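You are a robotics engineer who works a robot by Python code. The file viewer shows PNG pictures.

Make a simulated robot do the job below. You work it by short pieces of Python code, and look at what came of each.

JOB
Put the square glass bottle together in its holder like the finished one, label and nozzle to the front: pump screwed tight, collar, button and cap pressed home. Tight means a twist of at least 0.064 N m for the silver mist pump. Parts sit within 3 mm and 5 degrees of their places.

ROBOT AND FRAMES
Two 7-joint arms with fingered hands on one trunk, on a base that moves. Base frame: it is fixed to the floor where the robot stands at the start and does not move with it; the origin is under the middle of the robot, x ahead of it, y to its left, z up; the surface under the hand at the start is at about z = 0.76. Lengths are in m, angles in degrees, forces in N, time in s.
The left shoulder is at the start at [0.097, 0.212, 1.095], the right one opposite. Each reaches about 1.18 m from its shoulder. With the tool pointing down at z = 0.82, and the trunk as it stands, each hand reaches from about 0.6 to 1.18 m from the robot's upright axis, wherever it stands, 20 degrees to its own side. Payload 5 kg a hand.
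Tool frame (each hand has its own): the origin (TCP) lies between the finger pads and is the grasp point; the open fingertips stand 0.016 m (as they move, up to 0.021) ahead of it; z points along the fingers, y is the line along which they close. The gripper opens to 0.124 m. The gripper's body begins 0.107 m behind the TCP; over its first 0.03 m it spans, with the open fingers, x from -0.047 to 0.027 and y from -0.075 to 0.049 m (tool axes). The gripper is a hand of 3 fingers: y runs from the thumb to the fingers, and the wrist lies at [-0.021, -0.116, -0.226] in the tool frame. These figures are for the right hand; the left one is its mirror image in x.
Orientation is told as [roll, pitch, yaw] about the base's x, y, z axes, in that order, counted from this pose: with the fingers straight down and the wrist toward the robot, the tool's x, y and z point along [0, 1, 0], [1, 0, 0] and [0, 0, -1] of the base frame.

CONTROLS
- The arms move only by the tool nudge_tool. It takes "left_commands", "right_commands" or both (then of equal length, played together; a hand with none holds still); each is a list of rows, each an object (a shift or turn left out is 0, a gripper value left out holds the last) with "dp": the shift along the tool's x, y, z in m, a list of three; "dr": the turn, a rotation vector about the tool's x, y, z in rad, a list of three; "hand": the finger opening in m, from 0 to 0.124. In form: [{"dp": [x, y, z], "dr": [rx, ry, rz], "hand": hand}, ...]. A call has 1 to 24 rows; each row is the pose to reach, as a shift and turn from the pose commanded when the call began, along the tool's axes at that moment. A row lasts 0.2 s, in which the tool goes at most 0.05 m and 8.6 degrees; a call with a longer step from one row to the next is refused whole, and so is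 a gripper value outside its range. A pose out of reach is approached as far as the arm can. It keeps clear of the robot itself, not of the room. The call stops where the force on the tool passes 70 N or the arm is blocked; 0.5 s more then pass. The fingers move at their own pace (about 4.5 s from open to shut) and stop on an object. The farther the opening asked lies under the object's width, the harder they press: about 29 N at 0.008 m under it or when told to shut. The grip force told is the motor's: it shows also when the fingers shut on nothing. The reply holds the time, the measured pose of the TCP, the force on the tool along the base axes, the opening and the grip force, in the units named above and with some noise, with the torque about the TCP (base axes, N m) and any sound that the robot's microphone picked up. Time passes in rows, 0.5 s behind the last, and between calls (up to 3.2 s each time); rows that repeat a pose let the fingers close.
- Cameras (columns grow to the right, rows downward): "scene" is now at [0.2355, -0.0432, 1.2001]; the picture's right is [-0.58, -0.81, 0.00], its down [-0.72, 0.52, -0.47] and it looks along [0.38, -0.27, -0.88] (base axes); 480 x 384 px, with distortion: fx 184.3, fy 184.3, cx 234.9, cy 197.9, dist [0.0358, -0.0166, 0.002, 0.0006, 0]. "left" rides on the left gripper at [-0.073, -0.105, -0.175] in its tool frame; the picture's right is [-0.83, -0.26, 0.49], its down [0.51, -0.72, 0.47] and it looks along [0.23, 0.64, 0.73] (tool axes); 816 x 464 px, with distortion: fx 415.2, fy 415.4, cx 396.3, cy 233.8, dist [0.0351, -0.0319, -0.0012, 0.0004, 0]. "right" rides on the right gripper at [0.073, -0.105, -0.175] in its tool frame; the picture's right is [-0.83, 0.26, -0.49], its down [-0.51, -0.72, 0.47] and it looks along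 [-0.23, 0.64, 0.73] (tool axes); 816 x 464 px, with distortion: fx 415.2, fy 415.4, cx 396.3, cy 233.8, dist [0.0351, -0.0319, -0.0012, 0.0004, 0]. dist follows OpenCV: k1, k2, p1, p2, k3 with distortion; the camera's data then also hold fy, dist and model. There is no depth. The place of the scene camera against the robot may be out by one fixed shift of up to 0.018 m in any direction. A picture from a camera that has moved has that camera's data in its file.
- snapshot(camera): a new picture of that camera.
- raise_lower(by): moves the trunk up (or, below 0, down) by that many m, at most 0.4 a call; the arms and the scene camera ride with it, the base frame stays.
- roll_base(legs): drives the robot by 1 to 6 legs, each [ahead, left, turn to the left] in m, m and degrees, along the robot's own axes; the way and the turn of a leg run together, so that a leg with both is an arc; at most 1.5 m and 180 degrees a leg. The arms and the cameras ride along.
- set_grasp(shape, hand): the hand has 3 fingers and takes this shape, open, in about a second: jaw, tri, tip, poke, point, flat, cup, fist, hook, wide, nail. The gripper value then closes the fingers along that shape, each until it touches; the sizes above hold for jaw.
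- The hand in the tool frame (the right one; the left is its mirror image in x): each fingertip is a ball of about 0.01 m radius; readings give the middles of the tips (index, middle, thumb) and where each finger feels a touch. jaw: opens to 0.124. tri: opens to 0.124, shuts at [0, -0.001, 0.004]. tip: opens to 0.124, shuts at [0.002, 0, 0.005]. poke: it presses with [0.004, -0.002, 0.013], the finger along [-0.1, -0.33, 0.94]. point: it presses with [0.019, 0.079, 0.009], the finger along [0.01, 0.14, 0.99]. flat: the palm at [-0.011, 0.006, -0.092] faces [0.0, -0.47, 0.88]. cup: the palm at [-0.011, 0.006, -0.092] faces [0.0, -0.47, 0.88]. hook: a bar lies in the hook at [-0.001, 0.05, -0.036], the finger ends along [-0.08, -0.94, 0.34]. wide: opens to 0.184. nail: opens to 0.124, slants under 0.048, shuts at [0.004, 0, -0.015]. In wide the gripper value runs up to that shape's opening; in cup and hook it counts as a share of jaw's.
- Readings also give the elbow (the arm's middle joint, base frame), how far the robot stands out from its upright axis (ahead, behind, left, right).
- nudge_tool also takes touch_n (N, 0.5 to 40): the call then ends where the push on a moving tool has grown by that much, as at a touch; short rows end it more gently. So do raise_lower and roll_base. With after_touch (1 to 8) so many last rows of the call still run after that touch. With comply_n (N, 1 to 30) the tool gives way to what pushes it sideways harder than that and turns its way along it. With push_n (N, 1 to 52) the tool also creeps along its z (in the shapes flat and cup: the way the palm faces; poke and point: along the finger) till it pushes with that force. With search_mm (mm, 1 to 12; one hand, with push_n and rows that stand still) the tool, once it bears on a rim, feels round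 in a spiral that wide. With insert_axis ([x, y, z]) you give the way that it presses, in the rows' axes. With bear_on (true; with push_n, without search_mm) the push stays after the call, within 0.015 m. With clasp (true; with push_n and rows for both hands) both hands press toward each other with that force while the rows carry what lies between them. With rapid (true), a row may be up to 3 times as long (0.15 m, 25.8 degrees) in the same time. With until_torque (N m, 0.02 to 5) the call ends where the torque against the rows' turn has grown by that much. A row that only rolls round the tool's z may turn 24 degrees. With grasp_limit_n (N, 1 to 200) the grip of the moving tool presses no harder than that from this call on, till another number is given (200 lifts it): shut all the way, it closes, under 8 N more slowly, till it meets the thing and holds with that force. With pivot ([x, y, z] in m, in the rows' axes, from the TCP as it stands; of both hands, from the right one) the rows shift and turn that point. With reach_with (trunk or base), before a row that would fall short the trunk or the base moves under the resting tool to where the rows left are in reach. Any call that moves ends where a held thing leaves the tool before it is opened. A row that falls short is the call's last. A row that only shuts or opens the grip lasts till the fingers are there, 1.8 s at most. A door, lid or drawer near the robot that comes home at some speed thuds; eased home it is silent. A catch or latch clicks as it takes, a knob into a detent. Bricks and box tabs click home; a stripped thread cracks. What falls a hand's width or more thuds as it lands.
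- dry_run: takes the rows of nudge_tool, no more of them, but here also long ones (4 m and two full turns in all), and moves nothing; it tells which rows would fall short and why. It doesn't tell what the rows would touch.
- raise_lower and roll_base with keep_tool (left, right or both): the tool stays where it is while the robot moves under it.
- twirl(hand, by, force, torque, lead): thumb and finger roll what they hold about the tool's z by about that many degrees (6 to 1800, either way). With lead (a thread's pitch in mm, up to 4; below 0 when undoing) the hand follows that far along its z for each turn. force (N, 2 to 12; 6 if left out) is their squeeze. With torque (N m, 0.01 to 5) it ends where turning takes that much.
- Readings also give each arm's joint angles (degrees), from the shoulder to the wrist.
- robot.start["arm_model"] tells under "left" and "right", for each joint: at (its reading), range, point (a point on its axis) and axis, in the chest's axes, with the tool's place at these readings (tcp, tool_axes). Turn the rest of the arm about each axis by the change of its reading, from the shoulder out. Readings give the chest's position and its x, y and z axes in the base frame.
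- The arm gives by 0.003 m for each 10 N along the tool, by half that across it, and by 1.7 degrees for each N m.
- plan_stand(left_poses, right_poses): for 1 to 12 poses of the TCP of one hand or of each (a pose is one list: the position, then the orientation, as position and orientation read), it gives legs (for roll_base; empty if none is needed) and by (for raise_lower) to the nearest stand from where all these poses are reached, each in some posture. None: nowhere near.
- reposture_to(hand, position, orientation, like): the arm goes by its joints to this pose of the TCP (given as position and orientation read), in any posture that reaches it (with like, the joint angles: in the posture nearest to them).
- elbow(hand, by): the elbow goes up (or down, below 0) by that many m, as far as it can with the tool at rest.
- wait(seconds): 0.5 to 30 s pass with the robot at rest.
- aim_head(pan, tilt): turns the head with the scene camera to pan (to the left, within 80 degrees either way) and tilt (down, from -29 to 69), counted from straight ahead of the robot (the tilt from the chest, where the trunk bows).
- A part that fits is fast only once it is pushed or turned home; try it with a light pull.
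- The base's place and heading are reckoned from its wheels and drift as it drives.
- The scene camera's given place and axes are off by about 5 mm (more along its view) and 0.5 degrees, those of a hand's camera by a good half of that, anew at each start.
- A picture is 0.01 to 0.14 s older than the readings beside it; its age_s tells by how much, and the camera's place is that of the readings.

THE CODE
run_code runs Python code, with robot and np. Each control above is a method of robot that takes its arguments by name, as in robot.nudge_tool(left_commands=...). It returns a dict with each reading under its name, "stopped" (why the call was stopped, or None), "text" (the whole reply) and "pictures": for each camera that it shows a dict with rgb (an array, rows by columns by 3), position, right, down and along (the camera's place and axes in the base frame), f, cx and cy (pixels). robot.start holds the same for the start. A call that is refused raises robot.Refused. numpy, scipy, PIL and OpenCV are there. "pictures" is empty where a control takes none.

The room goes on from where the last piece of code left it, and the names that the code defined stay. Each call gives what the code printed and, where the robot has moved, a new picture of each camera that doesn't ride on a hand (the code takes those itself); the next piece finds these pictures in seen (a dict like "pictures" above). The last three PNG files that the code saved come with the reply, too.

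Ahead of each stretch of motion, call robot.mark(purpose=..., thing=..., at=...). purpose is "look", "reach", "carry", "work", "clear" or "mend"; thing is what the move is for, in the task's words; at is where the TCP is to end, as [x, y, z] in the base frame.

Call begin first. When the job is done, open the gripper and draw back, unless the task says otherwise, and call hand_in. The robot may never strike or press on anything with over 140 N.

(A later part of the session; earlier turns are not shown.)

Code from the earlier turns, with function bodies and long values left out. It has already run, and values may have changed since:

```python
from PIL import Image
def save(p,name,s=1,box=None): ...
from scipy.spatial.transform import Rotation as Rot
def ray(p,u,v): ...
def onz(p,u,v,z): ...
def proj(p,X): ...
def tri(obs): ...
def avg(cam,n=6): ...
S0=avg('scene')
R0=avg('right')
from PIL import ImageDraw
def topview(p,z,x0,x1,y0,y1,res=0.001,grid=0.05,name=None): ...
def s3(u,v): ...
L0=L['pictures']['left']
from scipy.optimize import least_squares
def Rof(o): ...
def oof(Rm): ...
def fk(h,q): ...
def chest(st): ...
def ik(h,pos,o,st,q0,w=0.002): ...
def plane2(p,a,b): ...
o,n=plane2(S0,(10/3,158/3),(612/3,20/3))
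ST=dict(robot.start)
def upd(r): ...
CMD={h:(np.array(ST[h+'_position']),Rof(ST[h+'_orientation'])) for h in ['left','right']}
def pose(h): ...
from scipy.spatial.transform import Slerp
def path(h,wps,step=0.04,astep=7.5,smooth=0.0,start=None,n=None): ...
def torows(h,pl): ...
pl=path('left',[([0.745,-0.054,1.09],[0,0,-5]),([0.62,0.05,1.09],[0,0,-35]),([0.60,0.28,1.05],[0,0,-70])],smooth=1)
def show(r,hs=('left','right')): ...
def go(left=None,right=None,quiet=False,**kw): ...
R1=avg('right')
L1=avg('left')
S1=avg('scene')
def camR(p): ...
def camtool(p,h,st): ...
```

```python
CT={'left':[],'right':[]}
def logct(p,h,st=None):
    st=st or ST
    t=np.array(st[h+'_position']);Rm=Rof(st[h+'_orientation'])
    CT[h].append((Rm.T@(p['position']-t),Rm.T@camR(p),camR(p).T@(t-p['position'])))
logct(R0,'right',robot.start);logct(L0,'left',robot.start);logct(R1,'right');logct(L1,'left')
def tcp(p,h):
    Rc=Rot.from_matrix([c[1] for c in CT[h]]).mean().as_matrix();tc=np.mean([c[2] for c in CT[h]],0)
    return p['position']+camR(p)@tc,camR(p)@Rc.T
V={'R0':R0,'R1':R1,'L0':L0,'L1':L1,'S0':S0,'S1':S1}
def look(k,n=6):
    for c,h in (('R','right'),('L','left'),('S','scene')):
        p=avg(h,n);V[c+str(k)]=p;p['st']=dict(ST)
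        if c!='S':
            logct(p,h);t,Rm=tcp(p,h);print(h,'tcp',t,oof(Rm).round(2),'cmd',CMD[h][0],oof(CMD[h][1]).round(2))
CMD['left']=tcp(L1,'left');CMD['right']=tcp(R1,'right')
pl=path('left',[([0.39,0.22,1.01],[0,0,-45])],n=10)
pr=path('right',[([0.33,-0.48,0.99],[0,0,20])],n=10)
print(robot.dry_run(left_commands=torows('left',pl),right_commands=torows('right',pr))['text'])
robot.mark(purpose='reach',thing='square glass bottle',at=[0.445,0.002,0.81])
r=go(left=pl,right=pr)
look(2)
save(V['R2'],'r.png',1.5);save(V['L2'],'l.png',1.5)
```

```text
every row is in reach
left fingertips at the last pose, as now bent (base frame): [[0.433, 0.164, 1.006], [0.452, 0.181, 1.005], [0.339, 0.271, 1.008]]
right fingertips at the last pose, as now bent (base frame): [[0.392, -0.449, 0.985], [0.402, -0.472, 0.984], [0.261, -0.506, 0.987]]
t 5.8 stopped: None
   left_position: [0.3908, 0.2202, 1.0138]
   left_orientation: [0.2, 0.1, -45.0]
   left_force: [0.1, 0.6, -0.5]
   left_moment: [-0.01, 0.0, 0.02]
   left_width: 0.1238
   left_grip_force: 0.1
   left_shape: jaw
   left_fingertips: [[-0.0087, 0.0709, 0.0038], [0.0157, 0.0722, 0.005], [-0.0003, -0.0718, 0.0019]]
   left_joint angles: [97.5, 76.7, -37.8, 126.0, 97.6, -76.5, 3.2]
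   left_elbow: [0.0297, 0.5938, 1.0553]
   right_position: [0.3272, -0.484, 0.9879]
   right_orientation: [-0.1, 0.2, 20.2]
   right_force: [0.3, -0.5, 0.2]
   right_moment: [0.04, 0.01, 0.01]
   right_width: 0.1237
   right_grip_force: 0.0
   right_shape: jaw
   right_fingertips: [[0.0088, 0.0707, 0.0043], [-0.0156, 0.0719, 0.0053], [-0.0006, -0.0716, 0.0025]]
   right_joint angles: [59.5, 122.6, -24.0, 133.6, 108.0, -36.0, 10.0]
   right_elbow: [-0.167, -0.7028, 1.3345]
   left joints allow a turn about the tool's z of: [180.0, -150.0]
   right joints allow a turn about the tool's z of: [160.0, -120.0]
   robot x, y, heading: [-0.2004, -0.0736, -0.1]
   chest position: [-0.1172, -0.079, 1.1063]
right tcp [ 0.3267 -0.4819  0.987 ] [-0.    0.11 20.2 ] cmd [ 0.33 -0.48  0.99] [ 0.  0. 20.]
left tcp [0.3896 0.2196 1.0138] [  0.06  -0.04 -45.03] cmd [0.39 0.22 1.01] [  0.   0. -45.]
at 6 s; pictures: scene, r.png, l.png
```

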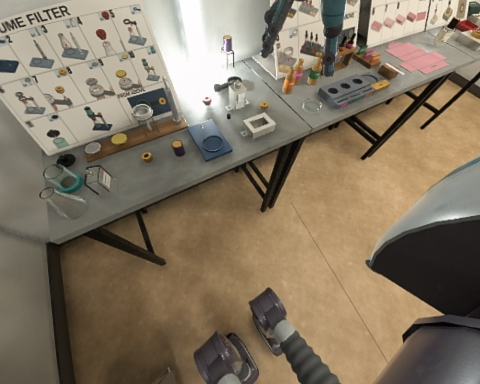

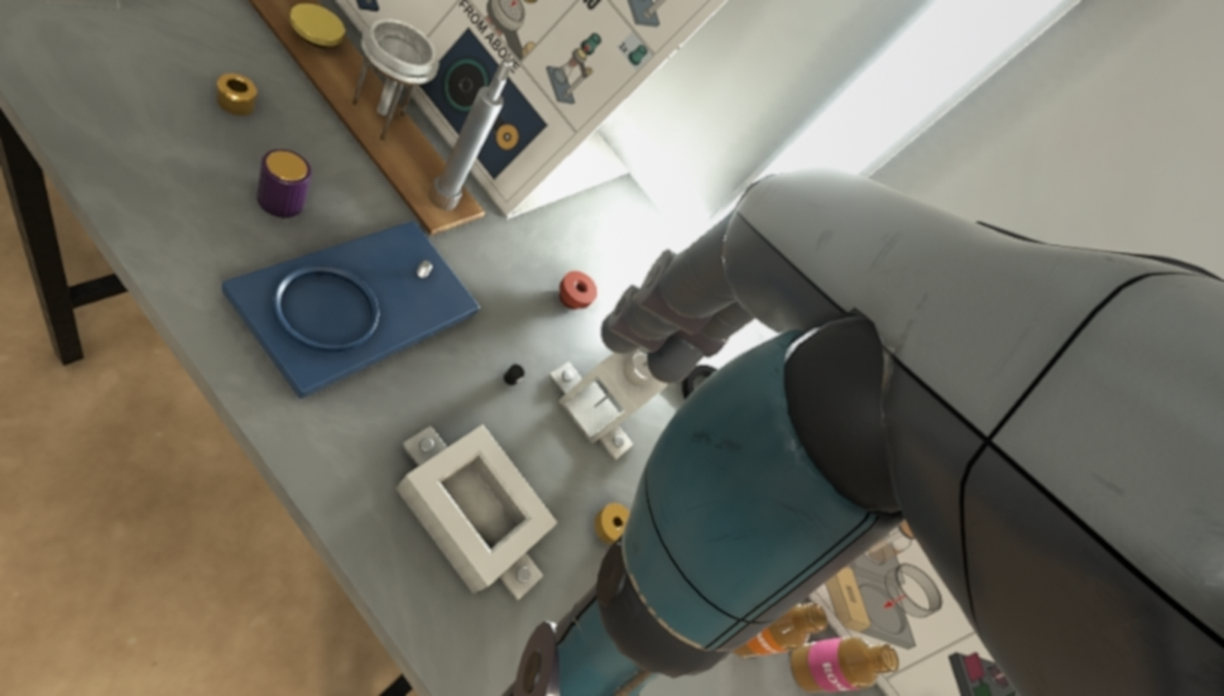

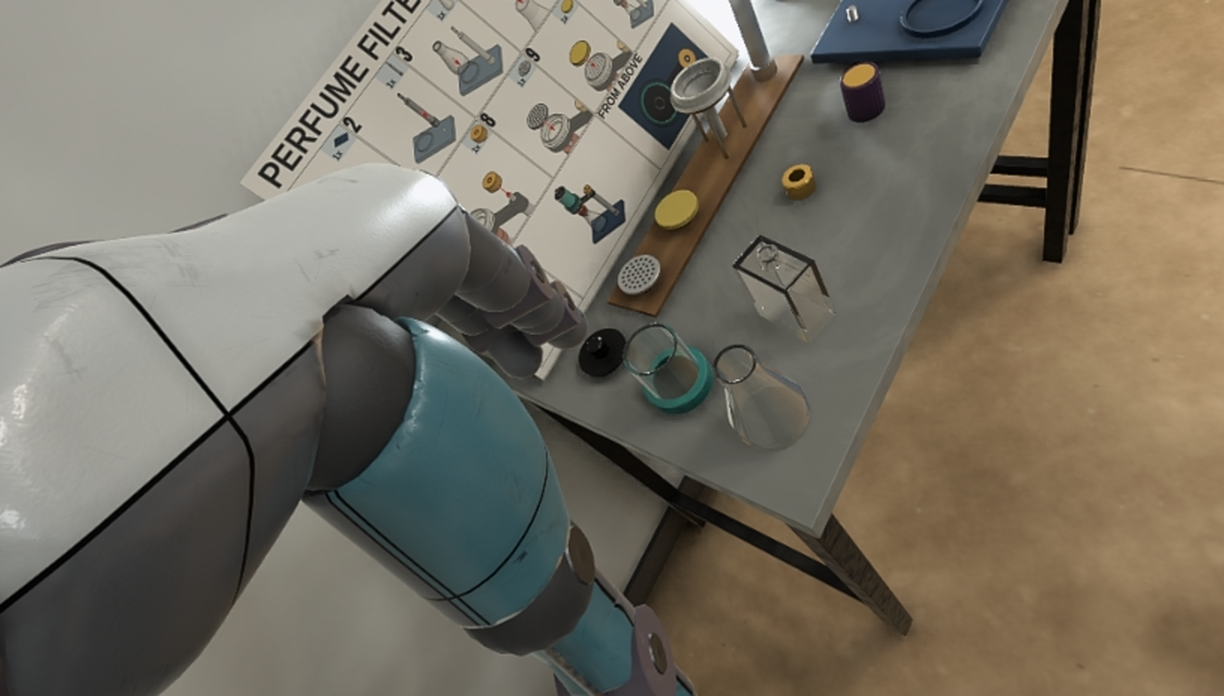

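```python
print(r['text'])
for k in ['S0','S1','S2']: print(V[k]['position'],V[k]['right'],V[k]['along'])
p=robot.snapshot(camera='scene')['pictures']['scene'];print(p['position'],p['right'],p['along'])
p=robot.snapshot(camera='right')['pictures']['right'];print(tcp(p,'right')[0])
p=robot.snapshot(camera='left')['pictures']['left'];print(tcp(p,'left')[0])
save(V['L2'],'l.png',8,(400,100,570,305))
def q15(u,v,s=1.5): return ((u+.5)/s-.5,(v+.5)/s-.5)
for n,s0,s1,l in [('flask top',(350,737),(119,483),(735,364)),('beaker top',(346,641),(134,430),(651,348)),('collar',(618,570),(367,389),(797,175)),('cap',(719,532),(442,359),(860,76))]:
    print(n,tri([(S0,*q15(*s0,3)),(S1,*q15(*s1,2.5)),(V['L2'],*q15(*l))]))
```

```text
t: 5.8
left_position: [0.3908, 0.2202, 1.0138]
left_orientation: [0.2, 0.1, -45.0]
left_force: [0.1, 0.6, -0.5]
left_moment: [-0.01, 0.0, 0.02]
left_width: 0.1238
left_grip_force: 0.1
left_shape: jaw
left_fingertips: [[-0.0087, 0.0709, 0.0038], [0.0157, 0.0722, 0.005], [-0.0003, -0.0718, 0.0019]]
left_joint angles: [97.5, 76.7, -37.8, 126.0, 97.6, -76.5, 3.2]
left_elbow: [0.0297, 0.5938, 1.0553]
right_position: [0.3272, -0.484, 0.9879]
right_orientation: [-0.1, 0.2, 20.2]
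right_force: [0.3, -0.5, 0.2]
right_moment: [0.04, 0.01, 0.01]
right_width: 0.1237
right_grip_force: 0.0
right_shape: jaw
right_fingertips: [[0.0088, 0.0707, 0.0043], [-0.0156, 0.0719, 0.0053], [-0.0006, -0.0716, 0.0025]]
right_joint angles: [59.5, 122.6, -24.0, 133.6, 108.0, -36.0, 10.0]
right_elbow: [-0.167, -0.7028, 1.3345]
left joints allow a turn about the tool's z of: [180.0, -150.0]
right joints allow a turn about the tool's z of: [160.0, -120.0]
trunk travel left (down, up): [-0.285, 0.279]
robot x, y, heading: [-0.2004, -0.0736, -0.1]
stands out: [0.675, 0.296, 0.761, 0.718]
chest position: [-0.1172, -0.079, 1.1063]
chest axes: [[0.8115, 0.0, -0.5844], [0.0003, 1.0, 0.0003], [0.5844, -0.0004, 0.8115]]
head pan, tilt: [-35.6, 62.2]
[ 0.2355 -0.0432  1.2001] [-0.5826 -0.8128  0.    ] [ 0.3787 -0.2715 -0.8848]
[ 0.0381 -0.1207  1.2   ] [-0.5828 -0.8126  0.0005] [ 0.3782 -0.2717 -0.8849]
[ 0.038  -0.1214  1.1991] [-0.5828 -0.8126 -0.0001] [ 0.3784 -0.2713 -0.885 ]
[ 0.038  -0.1214  1.1991] [-0.5828 -0.8126 -0.0001] [ 0.3784 -0.2713 -0.885 ]
[ 0.3267 -0.4819  0.987 ]
[0.3896 0.2196 1.0138]
flask top (array([0.4415, 0.0942, 0.8402]), [array([-1.9, -0.3]), array([ 1.3, -0. ]), array([ 1.6, -0. ])])
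beaker top (array([0.526 , 0.083 , 0.8163]), [array([-2.1,  0.4]), array([ 1.7, -0.3]), array([ 0.8, -0.3])])
collar (array([ 0.4878, -0.1235,  0.7716]), [array([-1.1, -0.4]), array([0.7, 0.4]), array([ 0.9, -0.9])])
cap (array([ 0.4559, -0.2121,  0.7934]), [array([-1.1, -0.2]), array([0.6, 0.7]), array([ 0.4, -1.7])])
at 6 s; pictures: l.png
```

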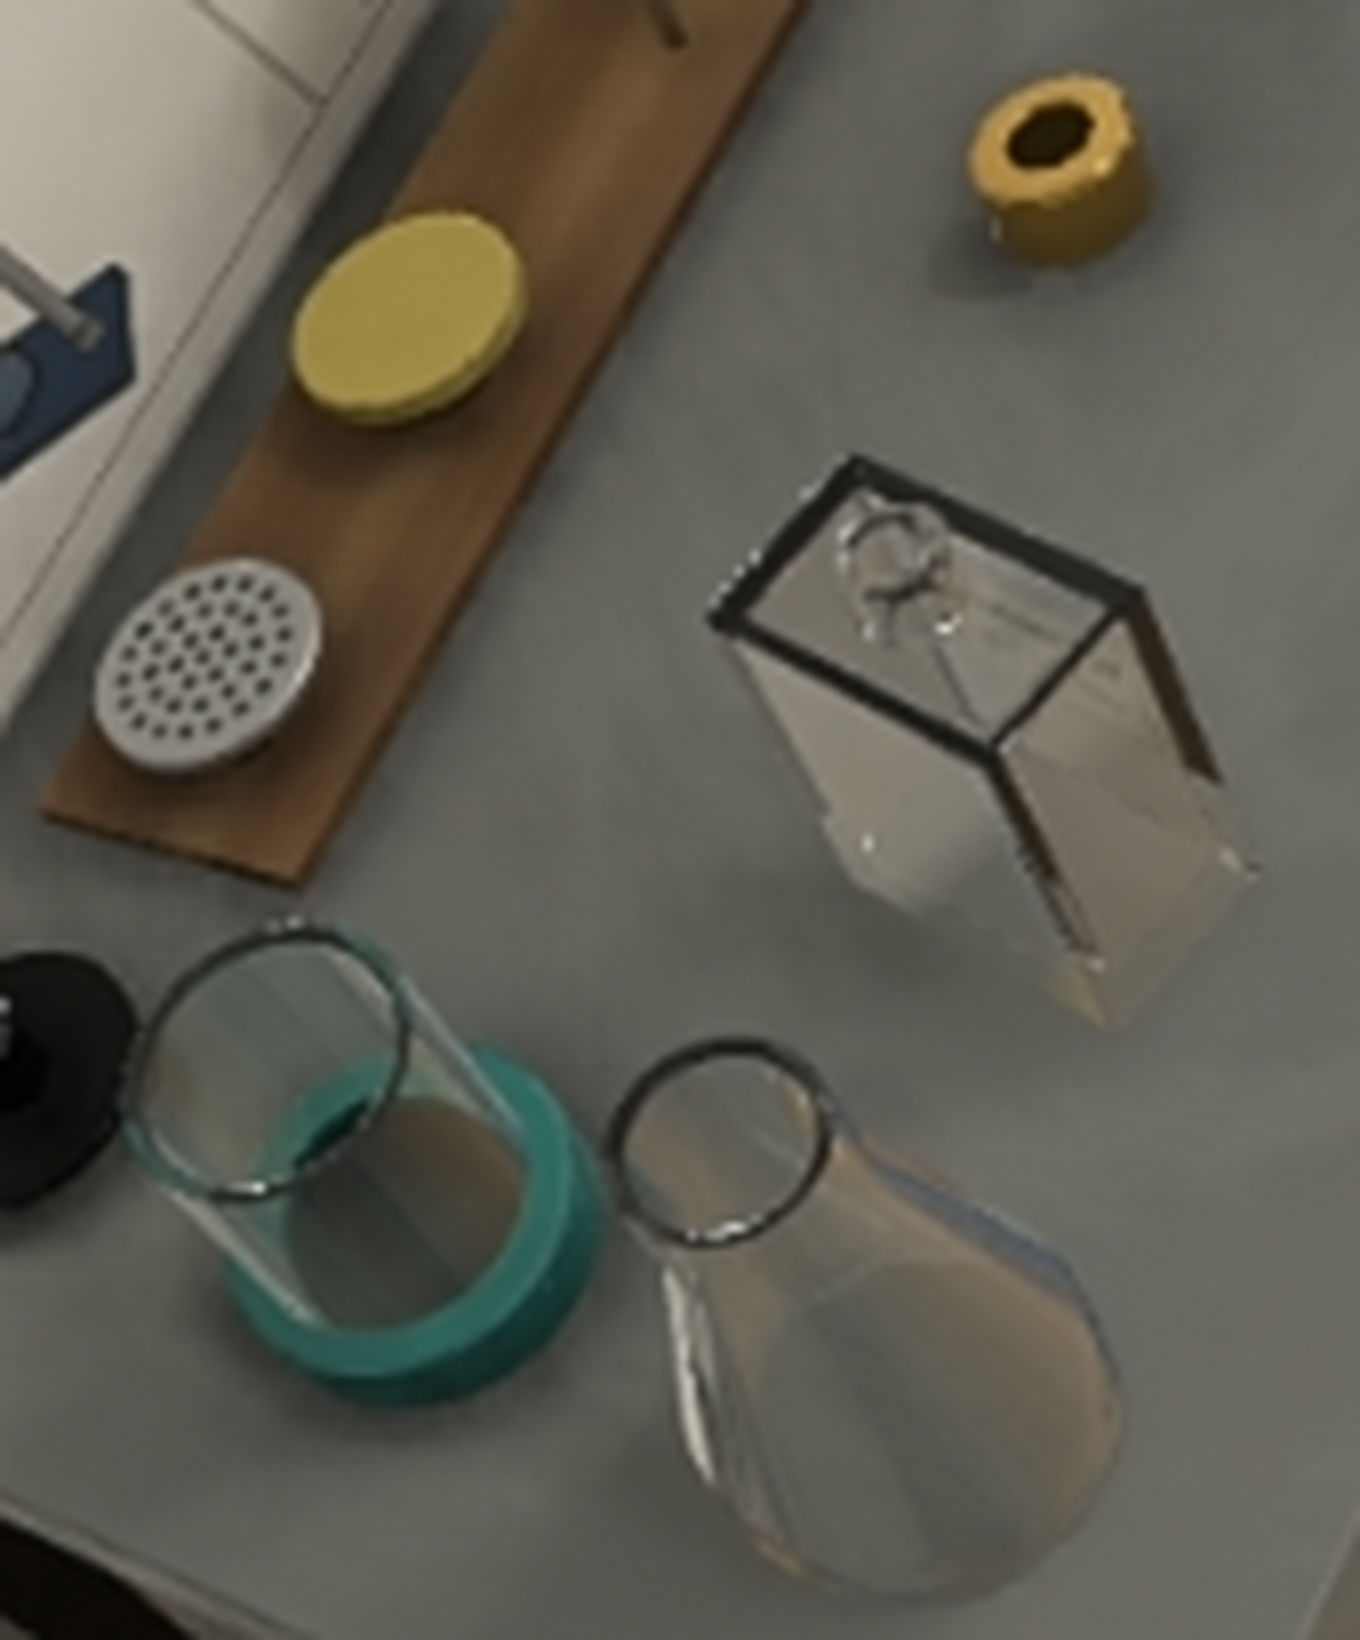

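```python
CMD['right']=tcp(V['R2'],'right');CMD['left']=tcp(V['L2'],'left')
pr=path('right',[([0.44,-0.03,0.93],[0,0,63],0.064),([0.449,0.003,0.875],[0,0,67],0.064)],smooth=1,step=0.036)
print(len(pr),robot.dry_run(right_commands=torows('right',pr))['text'])
r=go(right=pr)
look(3)
save(V['R3'],'r.png',1.5);save(V['L3'],'l.png',1.5)
```

```text
15 every row is in reach
right fingertips at the last pose, as now bent (base frame): [[0.473, 0.072, 0.872], [0.496, 0.063, 0.871], [0.424, -0.063, 0.874]]
t 9.3 stopped: None
   right_position: [0.4521, 0.0008, 0.8766]
   right_orientation: [-0.1, 0.3, 66.6]
   right_force: [0.2, 0.2, -1.0]
   right_moment: [0.01, 0.0, -0.02]
   right_width: 0.0642
   right_grip_force: 0.2
   right_shape: jaw
   right_fingertips: [[0.0079, 0.0414, 0.0044], [-0.014, 0.0416, 0.0048], [0.0001, -0.0438, 0.0043]]
   right_joint angles: [-36.6, 146.8, 70.0, 115.0, 88.7, -39.2, 17.5]
   right_elbow: [0.3011, -0.5222, 1.2116]
   right joints allow a turn about the tool's z of: [30.0, -20.0]
   robot x, y, heading: [-0.2003, -0.0735, -0.1]
   chest position: [-0.1167, -0.078, 1.1067]
right tcp [0.453  0.0015 0.8765] [ 0.    0.19 66.63] cmd [0.449 0.003 0.875] [ 0.  0. 67.]
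left tcp [0.3899 0.2203 1.0137] [  0.05   0.06 -44.99] cmd [0.3896 0.2196 1.0138] [  0.06  -0.04 -45.03]
at 9 s; pictures: scene, r.png, l.png
```

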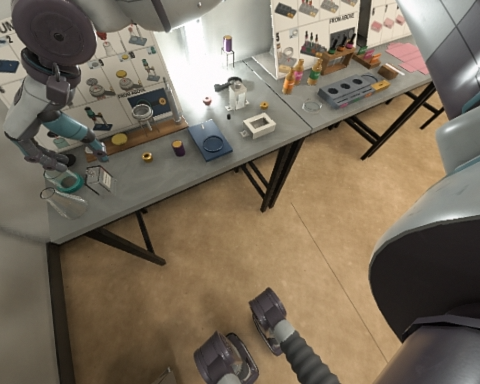

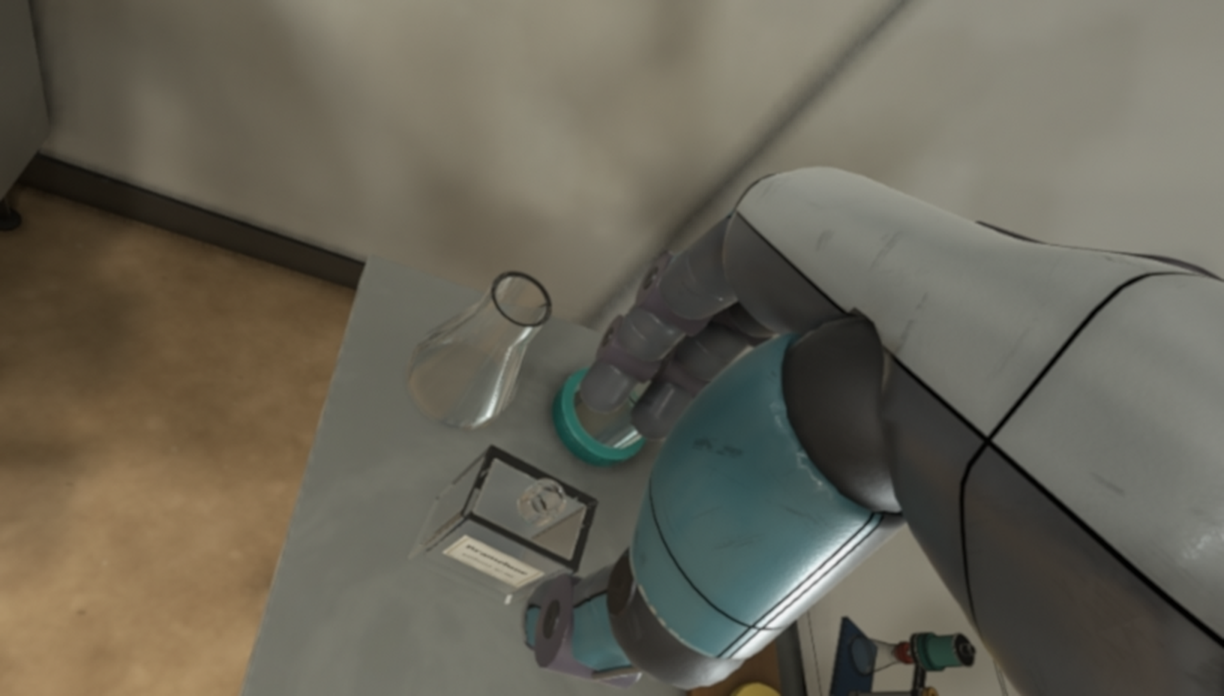

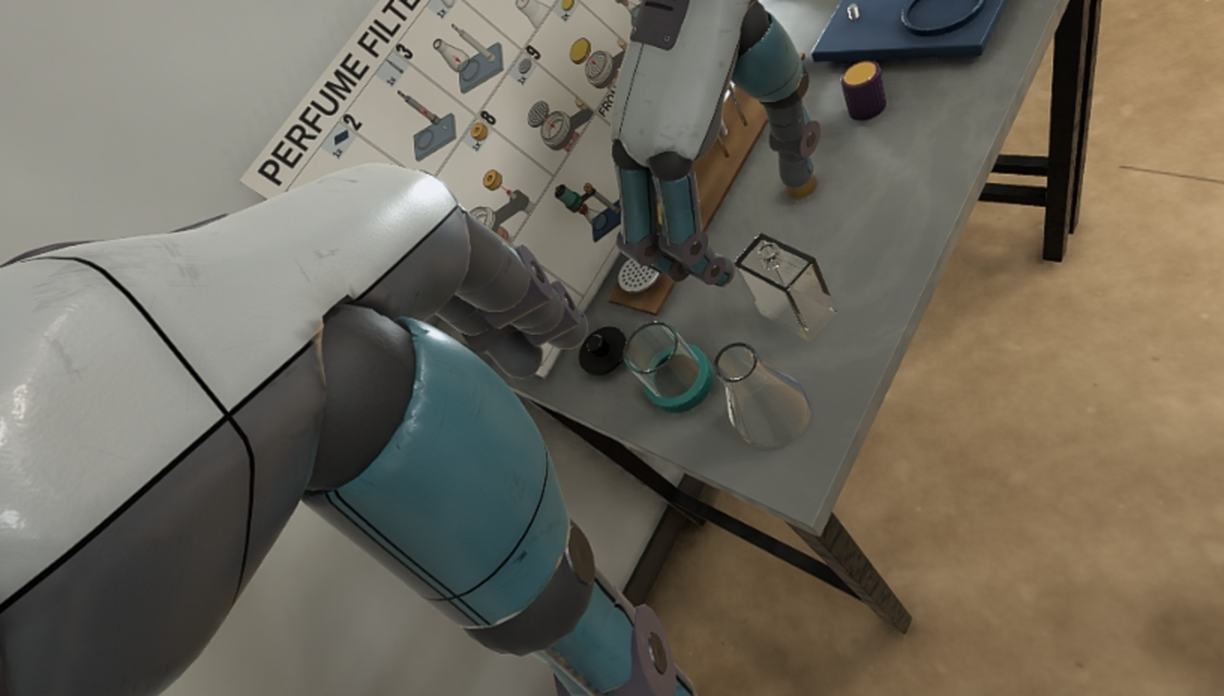

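```python
def crop(p,box,s,pts=None,lines=None,ticks=10,gain=None):
    a=p['rgb'][box[1]:box[3],box[0]:box[2]]
    if gain:
        a=a.astype(float);lo,hi=(np.percentile(a,1),np.percentile(a,99.5)) if gain is True else gain[:2]
        g=1 if gain is True or len(gain)<3 else gain[2]
        a=(np.clip((a-lo)/(hi-lo),0,1)**g*255).astype(np.uint8)
    im=Image.fromarray(a).resize((a.shape[1]*s,a.shape[0]*s),Image.BICUBIC);d=ImageDraw.Draw(im,'RGBA')
    T=lambda u,v:((u-box[0]+.5)*s,(v-box[1]+.5)*s)
    if ticks:
        for u in range(-(-box[0]//ticks)*ticks,box[2],ticks):
            d.text((T(u,0)[0]-8,0),str(u),fill=(255,255,0))
            for v in range(-(-box[1]//ticks)*ticks,box[3],ticks):
                x,y=T(u,v);d.ellipse([x-1,y-1,x+1,y+1],fill=(0,255,255,160))
        for v in range(-(-box[1]//ticks)*ticks,box[3],ticks): d.text((0,T(0,v)[1]-5),str(v),fill=(255,255,0))
    for l in lines or []: d.line([T(*q) for q in l],fill=(0,255,0,200))
    for q in (pts if pts is not None else []):
        x,y=T(*q);d.ellipse([x-1.5,y-1.5,x+1.5,y+1.5],fill=(255,0,0,255))
    return im
def sheet(ims,name,cols=None):
    cols=cols or len(ims);w=max(i.width for i in ims);h=max(i.height for i in ims)
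    o=Image.new('RGB',(w*cols,h*(-(-len(ims)//cols))))
    for k,i in enumerate(ims): o.paste(i,((k%cols)*w,(k//cols)*h))
    o.save(name)
crop(V['R3'],(265,280,410,415),9).save('a.png')
crop(V['R2'],(255,225,435,405),7).save('b.png')
```

```text
at 9 s; pictures: a.png, b.png
```

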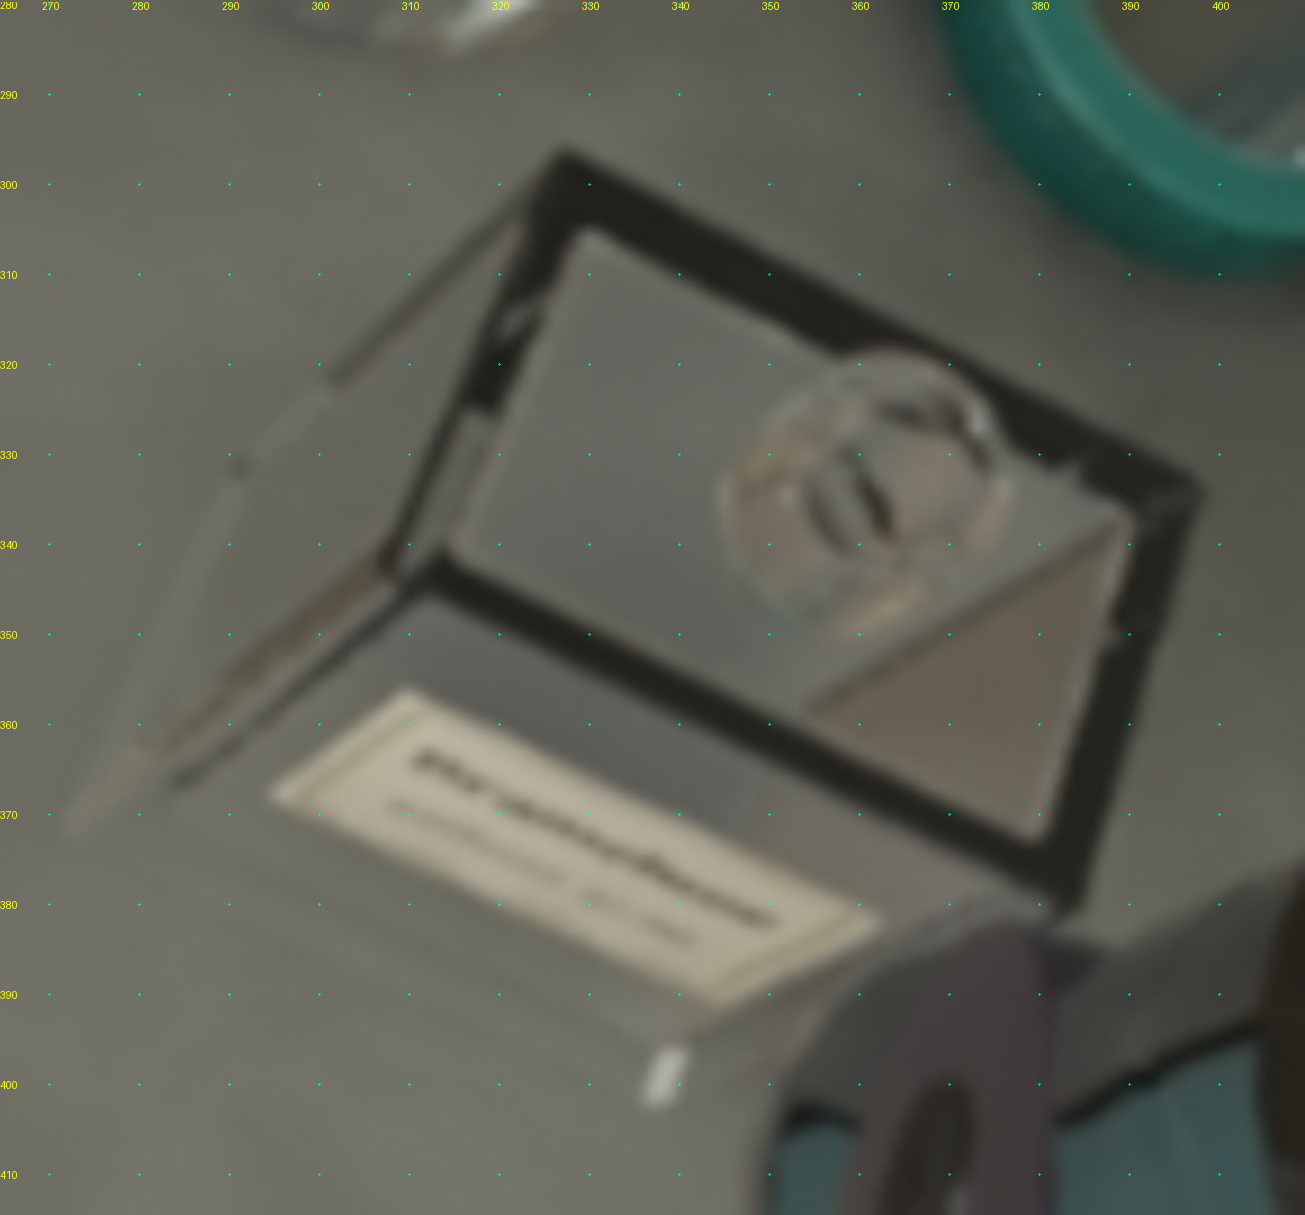

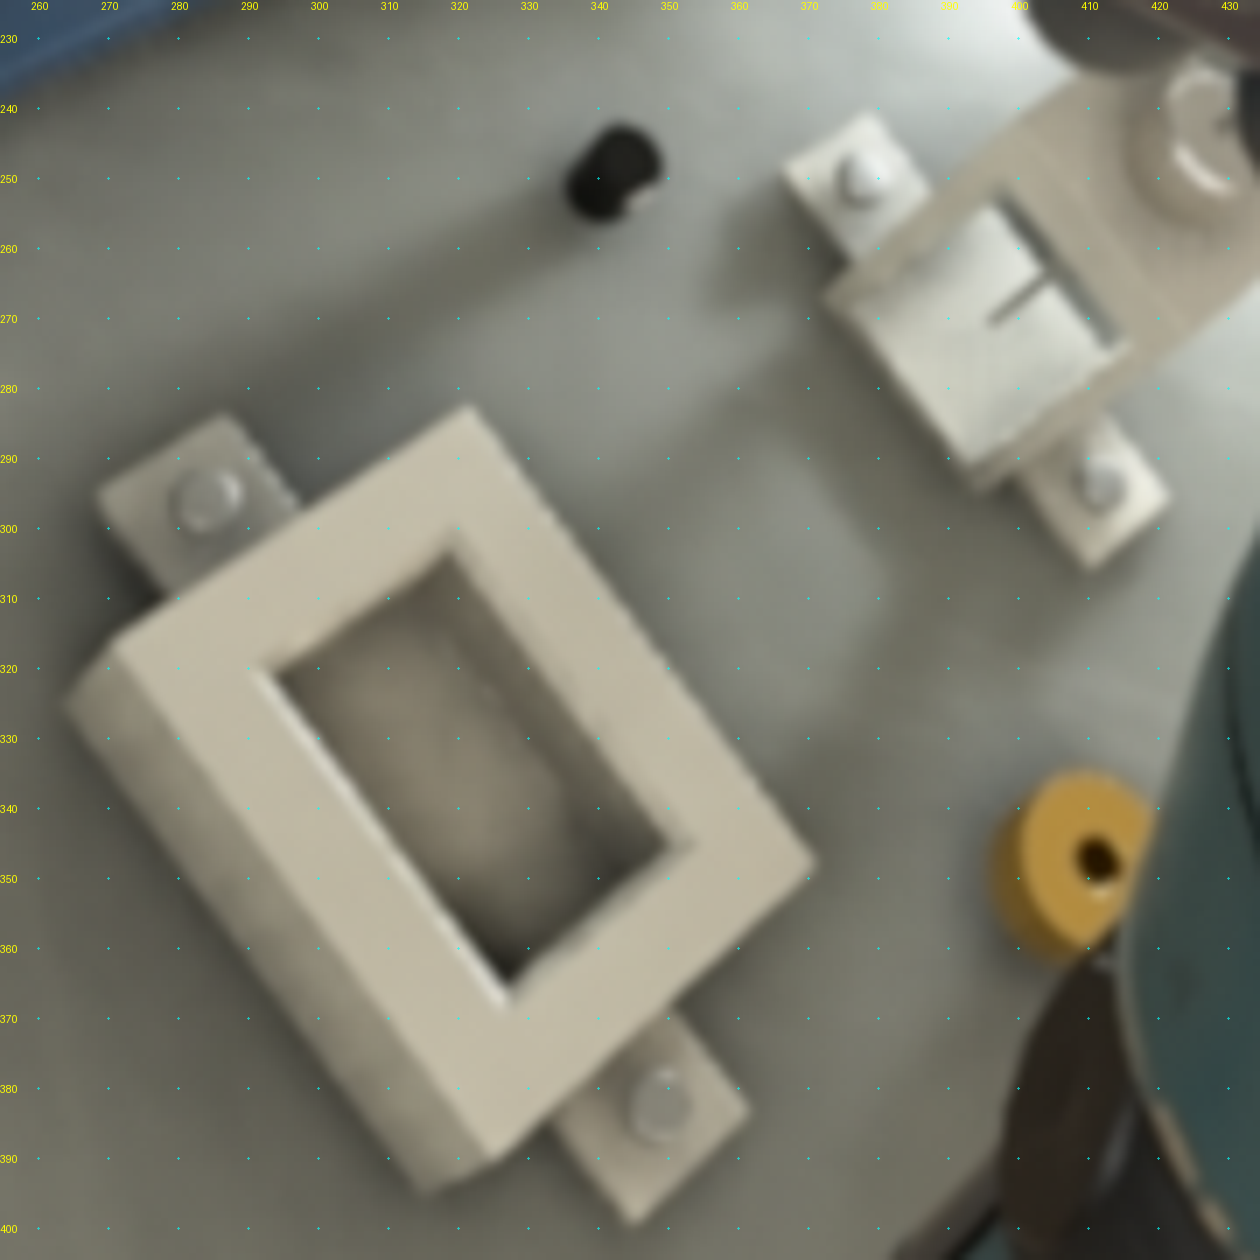

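```python
OBS=[]
def add(view,d,box=(0,0),s=1):
    for n,(u,v) in d.items(): OBS.append((view,n,box[0]+(u+.5)/s-.5,box[1]+(v+.5)/s-.5))
add('R0',dict(hBL=(351,534),hBR=(702,756),hFR=(470,1062),hFL=(71,819),nut=(929,663),eLb=(177,587),eLf=(74,686),eRb=(710,916),eRf=(633,1024),sBL=(823,104),sBR=(974,211),sFR=(873,337),sFL=(716,220),tLb=(677,196),tLf=(614,259),tRb=(958,390),tRf=(905,457),pBR=(278,121)),(40,190),4)
add('R1',dict(hBL=(416,537),hBR=(879,877),hFR=(610,1128),hFL=(88,768),nut=(1172,864),eLb=(180,606),eLf=(57,691),eRb=(888,1106),eRf=(798,1197),sBL=(1022,92),sBR=(1235,250),sFR=(1103,355),sFL=(885,187),tLb=(806,295),tLf=(727,356),tRb=(1197,591),tRf=(1130,656),pBR=(280,88),hbFR=(582,1212),hbFL=(84,872),tube=(976,460)),(120,55),7)
add('R2',dict(hBL=(321.3,282),hBR=(371.5,347.7),hFR=(324.7,390.3),hFL=(270,316.5),nut=(411.3,347.7),eLb=(286.7,283.3),eLf=(268,295.2),eRb=(362,383),eRf=(345,399.5),tLb=(378.5,240.3),tLf=(366,248.7),tRb=(421.8,295.3),tRf=(410.3,305.7),hbFR=(315,395.7),hbFL=(263.3,325.3),tube=(395.7,270.7)))
add('R3',dict(bA=(327,295.7),bB=(398.5,333.3),bC=(384.3,381.2),bD=(305.5,343.0)))
add('L2',dict(bB=(705,622),bC=(855,452),bD=(1146,590),bA=(990,760),flask=(720,1142),collar=(1049,135),ydisc=(406,310)),(400,100),8)
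add('R3',dict(flask=(521,299),tablec=(367,255)),s=1.5)
add('R2',dict(collar=(236,86),ydisc=(318,22),cap=(286,165),pBL=(414,222),pBR=(480,306),pFR=(301,391),pFL=(222,285),wFR=(431,231),red=(581,287)),s=1.5)
add('R1',dict(pBL=(139,27),pFR=(68,194),wFR=(170,37),red=(344,74)),s=1.5)
add('R0',dict(pBL=(33,242),wFR=(73,246),red=(306,264)),s=1.5)
add('L1',dict(ydisc=(709,595),pBL=(1019,545),pBR=(1168,486),wFR=(1020,522),red=(1102,342)),s=1.5)
add('L2',dict(cap=(860,76),pBL=(811,55),pFL=(981,51),wFR=(803,56),tablec=(813,532)),s=1.5)
CAL={c:np.zeros(6) for c in 'RLS'};W0=np.zeros(3);PV={}
def cam(k,cal=None,w0=None,pv=None):
    p=V[k];cal=(cal or CAL)[k[0]];Rm=camR(p) if 'Rm' not in p else p['Rm'];p['Rm']=Rm
    t=p['position']+Rm@cal[:3];Rm=Rm@Rot.from_rotvec(cal[3:]).as_matrix()
    if pv is not None: t=t+pv[:3];Rm=Rot.from_rotvec(pv[3:]).as_matrix()@Rm
    if k[1:]=='0':
        w=W0 if w0 is None else w0;Z=Rot.from_rotvec([0,0,w[2]]).as_matrix();t=Z@t+[w[0],w[1],0];Rm=Z@Rm
    q=dict(p);q.update(position=t,right=Rm[:,0],down=Rm[:,1],along=Rm[:,2]);return q
def proj(p,X):
    D=np.atleast_2d(np.array(X,float))-p['position'];z=D@p['along'];x=D@p['right']/z;y=D@p['down']/z
    r2=x*x+y*y;k1,k2,p1,p2,k3=p['dist'];g=1+k1*r2+k2*r2*r2
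    return np.stack([(x*g+2*p1*x*y+p2*(r2+2*x*x))*p['f']+p['cx'],(y*g+p1*(r2+2*y*y)+2*p2*x*y)*p['fy']+p['cy']],1)
def ba():
    global W0,PTS
    names=sorted({o[1] for o in OBS});views=sorted({o[0] for o in OBS})
    X0=np.array([tri([(cam(o[0]),o[2],o[3]) for o in OBS if o[1]==n])[0] for n in names])
    idx={v:[names.index(o[1]) for o in OBS if o[0]==v] for v in views};uv={v:np.array([o[2:] for o in OBS if o[0]==v]) for v in views}
    nv=len(views)
    def f(x):
        cal={'R':x[:6],'L':x[6:12],'S':np.zeros(6)};w=x[12:15];pv=x[15:15+6*nv].reshape(-1,6);X=x[15+6*nv:].reshape(-1,3)
        res=[((proj(cam(v,cal,w,pv[i]),X[idx[v]])-uv[v])/0.4).ravel() for i,v in enumerate(views)]
        sg=np.array([.003]*3+[.005]*3)
        return np.concatenate(res+[x[:6]/sg,x[6:12]/sg,w/[.005,.005,.01],(pv/([.0004]*3+[.0007]*3)).ravel()])
    r=least_squares(f,np.r_[np.zeros(15+6*nv),X0.ravel()],x_scale=0.001,loss='soft_l1',f_scale=2)
    x=r.x;sd=np.sqrt(np.diag(np.linalg.inv(r.jac.T@r.jac)))
    CAL['R']=x[:6];CAL['L']=x[6:12];W0=x[12:15];PTS=dict(zip(names,x[15+6*nv:].reshape(-1,3)))
    print('cal',x[:15],'\nsd',sd[:15],'rms',np.sqrt(np.mean(r.fun[:2*len(OBS)]**2))*.4);print(dict(zip(views,x[15:15+6*nv].reshape(-1,6))))
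ba()
for n,x in PTS.items(): print(n,x)
```

```text
cal [ 0.0012 -0.0011  0.0026  0.0019  0.0003  0.0009  0.0001 -0.0004 -0.0008
 -0.0005  0.0003 -0.002  -0.0001  0.002   0.003 ] 
sd [0.0017 0.002  0.0021 0.0028 0.0025 0.0021 0.0019 0.0019 0.0022 0.0025
 0.0034 0.0021 0.0011 0.001  0.0016] rms 0.29733606054456946
{'L1': array([-0.    , -0.    , -0.    , -0.    ,  0.0001,  0.    ]), 'L2': array([ 0., -0.,  0., -0., -0.,  0.]), 'R0': array([-0.    ,  0.    ,  0.0002,  0.0002,  0.0001,  0.    ]), 'R1': array([-0.0005,  0.0001, -0.0003, -0.0002,  0.0006,  0.0001]), 'R2': array([ 0.0008, -0.0001,  0.0002,  0.0002, -0.0009, -0.0003]), 'R3': array([-0.0002,  0.    , -0.0001, -0.0001,  0.0002,  0.0001])}
bA [0.4318 0.0314 0.8318]
bB [0.4799 0.0125 0.8299]
bC [ 0.4673 -0.0164  0.8303]
bD [0.4201 0.0031 0.8299]
cap [ 0.4543 -0.2067  0.7969]
collar [ 0.4855 -0.1183  0.7765]
eLb [ 0.4161 -0.4062  0.7623]
eLf [ 0.3924 -0.4033  0.7617]
eRb [ 0.4003 -0.5334  0.7627]
eRf [ 0.3766 -0.5302  0.7627]
flask [0.4414 0.0955 0.844 ]
hBL [ 0.4335 -0.4304  0.7848]
hBR [ 0.4232 -0.5141  0.7841]
hFL [ 0.3693 -0.4227  0.7841]
hFR [ 0.3584 -0.5057  0.7853]
hbFL [ 0.3691 -0.423   0.7591]
hbFR [ 0.359  -0.5061  0.759 ]
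nut [ 0.4647 -0.5495  0.7748]
pBL [ 0.5228 -0.2718  0.7714]
pBR [ 0.5119 -0.3593  0.7718]
pFL [ 0.3752 -0.2524  0.7679]
pFR [ 0.3668 -0.338   0.7653]
red [ 0.6018 -0.3976  0.7797]
sBL [ 0.5546 -0.4605  0.825 ]
sBR [ 0.5479 -0.5037  0.8274]
sFL [ 0.513  -0.4566  0.827 ]
sFR [ 0.5048 -0.4989  0.8294]
tLb [ 0.5495 -0.4374  0.7604]
tLf [ 0.5262 -0.4347  0.7594]
tRb [ 0.5376 -0.5247  0.7617]
tRf [ 0.514  -0.5216  0.7613]
tablec [0.3891 0.1679 0.7563]
tube [ 0.5322 -0.4797  0.7647]
wFR [ 0.5366 -0.2835  0.7633]
ydisc [ 0.5903 -0.079   0.7808]
at 9 s; pictures: none, as the robot has not moved
```

```python
def now(h):
    p=robot.snapshot(camera=h)['pictures'][h];return tcp(p,h)
def sync(h): CMD[h]=now(h);return CMD[h]
sync('right')
G=np.array([0.4498,0.0077,0.812])+Rof([0,0,67.6])@[0.002,0.0005,0]
pr=path('right',[(G+[0,0,0.035],[0,0,67.6],0.056),(G,[0,0,67.6],0.056)],step=0.018)
print(len(pr),robot.dry_run(right_commands=torows('right',pr))['text'])
robot.mark(purpose='reach',thing='square glass bottle',at=G.tolist())
r=go(right=pr)
print(now('right')[0],G)
p=avg('right',3);save(p,'r.png',1.5)
```

```text
4 every row is in reach
right fingertips at the last pose, as now bent (base frame): [[0.456, 0.052, 0.807], [0.478, 0.044, 0.807], [0.432, -0.029, 0.808]]
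t 10.7 stopped: None
   right_position: [0.4475, 0.0087, 0.8121]
   right_orientation: [-0.1, 0.0, 67.5]
   right_force: [0.2, -0.4, -0.4]
   right_moment: [-0.02, -0.03, -0.02]
   right_width: 0.0559
   right_grip_force: 0.1
   right_shape: jaw
   right_fingertips: [[0.0085, 0.0364, 0.0054], [-0.0147, 0.0375, 0.0048], [-0.0001, -0.0389, 0.003]]
   right_joint angles: [-47.2, 146.8, 74.0, 114.5, 78.6, -41.0, 19.3]
   right_elbow: [0.3164, -0.5224, 1.1409]
   right joints allow a turn about the tool's z of: [20.0, -20.0]
   robot x, y, heading: [-0.2005, -0.0735, -0.1]
   chest position: [-0.1174, -0.0776, 1.1078]
[0.4472 0.0098 0.8134] [0.4481 0.0089 0.812 ]
at 11 s; pictures: scene, r.png
```

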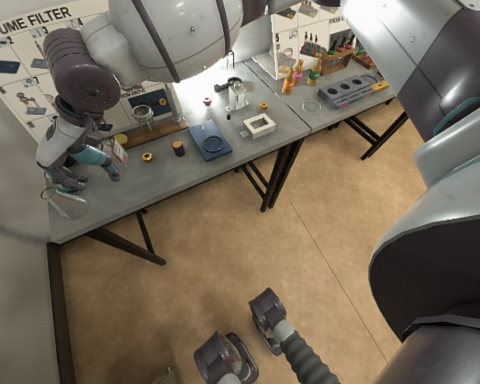

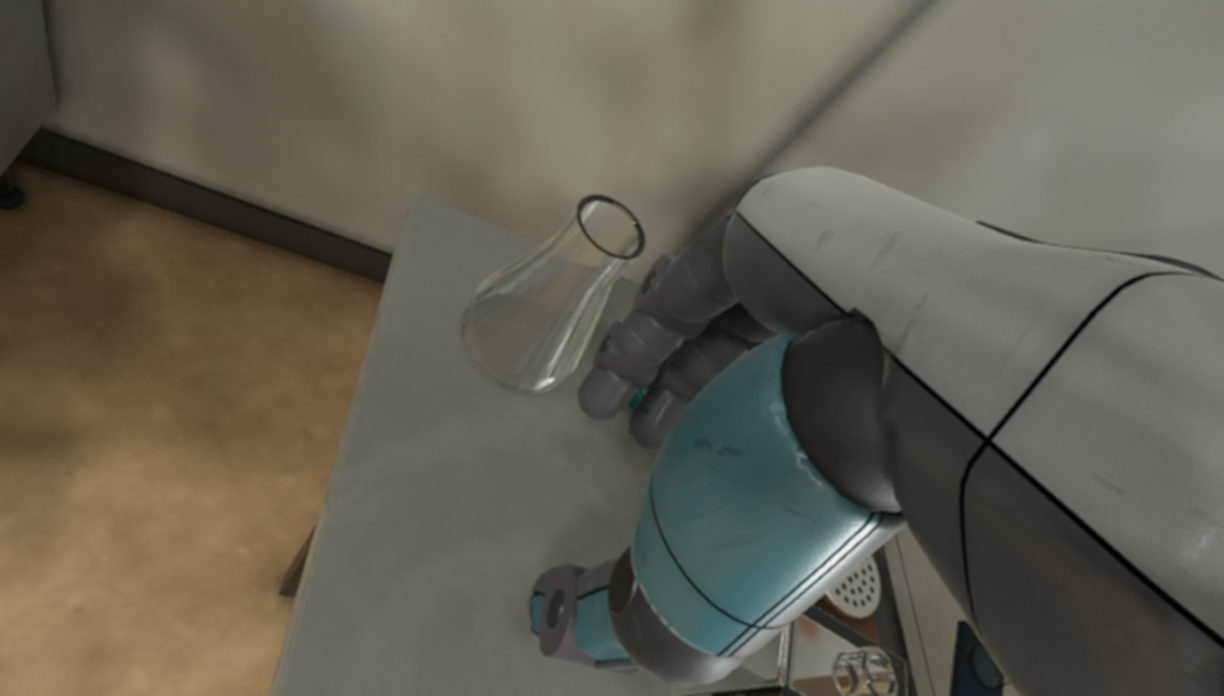

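```python
print(r['text'])
look(4)
save(V['R4'],'r.png',1.5);save(V['L4'],'l.png',1.5);crop(V['S4'],(20,110,200,240),7,ticks=0).save('s.png')
```

```text
t: 10.7
left_position: [0.3895, 0.2201, 1.014]
left_orientation: [0.1, 0.1, -45.0]
left_force: [-0.6, -0.1, 0.4]
left_moment: [0.0, -0.01, 0.01]
left_width: 0.1238
left_grip_force: 0.0
left_shape: jaw
left_fingertips: [[-0.0087, 0.0709, 0.0038], [0.0157, 0.0722, 0.005], [-0.0003, -0.0718, 0.0019]]
left_joint angles: [97.2, 76.7, -38.0, 125.9, 97.4, -76.3, 3.1]
left_elbow: [0.0304, 0.5945, 1.0591]
right_position: [0.4475, 0.0087, 0.8121]
right_orientation: [-0.1, 0.0, 67.5]
right_force: [0.2, -0.4, -0.4]
right_moment: [-0.02, -0.03, -0.02]
right_width: 0.0559
right_grip_force: 0.1
right_shape: jaw
right_fingertips: [[0.0085, 0.0364, 0.0054], [-0.0147, 0.0375, 0.0048], [-0.0001, -0.0389, 0.003]]
right_joint angles: [-47.2, 146.8, 74.0, 114.5, 78.6, -41.0, 19.3]
right_elbow: [0.3164, -0.5224, 1.1409]
right joints allow a turn about the tool's z of: [20.0, -20.0]
trunk travel left (down, up): [-0.285, 0.279]
robot x, y, heading: [-0.2005, -0.0735, -0.1]
stands out: [0.703, 0.296, 0.762, 0.528]
chest position: [-0.1174, -0.0776, 1.1078]
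chest axes: [[0.8128, -0.0002, -0.5825], [0.0002, 1.0, -0.0001], [0.5825, 0.0, 0.8128]]
head pan, tilt: [-35.6, 62.2]
right tcp [0.4473 0.0096 0.8132] [-0.09 -0.03 67.54] cmd [0.4481 0.0089 0.812 ] [ 0.   0.  67.6]
left tcp [0.3898 0.2203 1.0141] [  0.15   0.   -44.94] cmd [0.3896 0.2196 1.0138] [  0.06  -0.04 -45.03]
at 11 s; pictures: r.png, l.png, s.png
```

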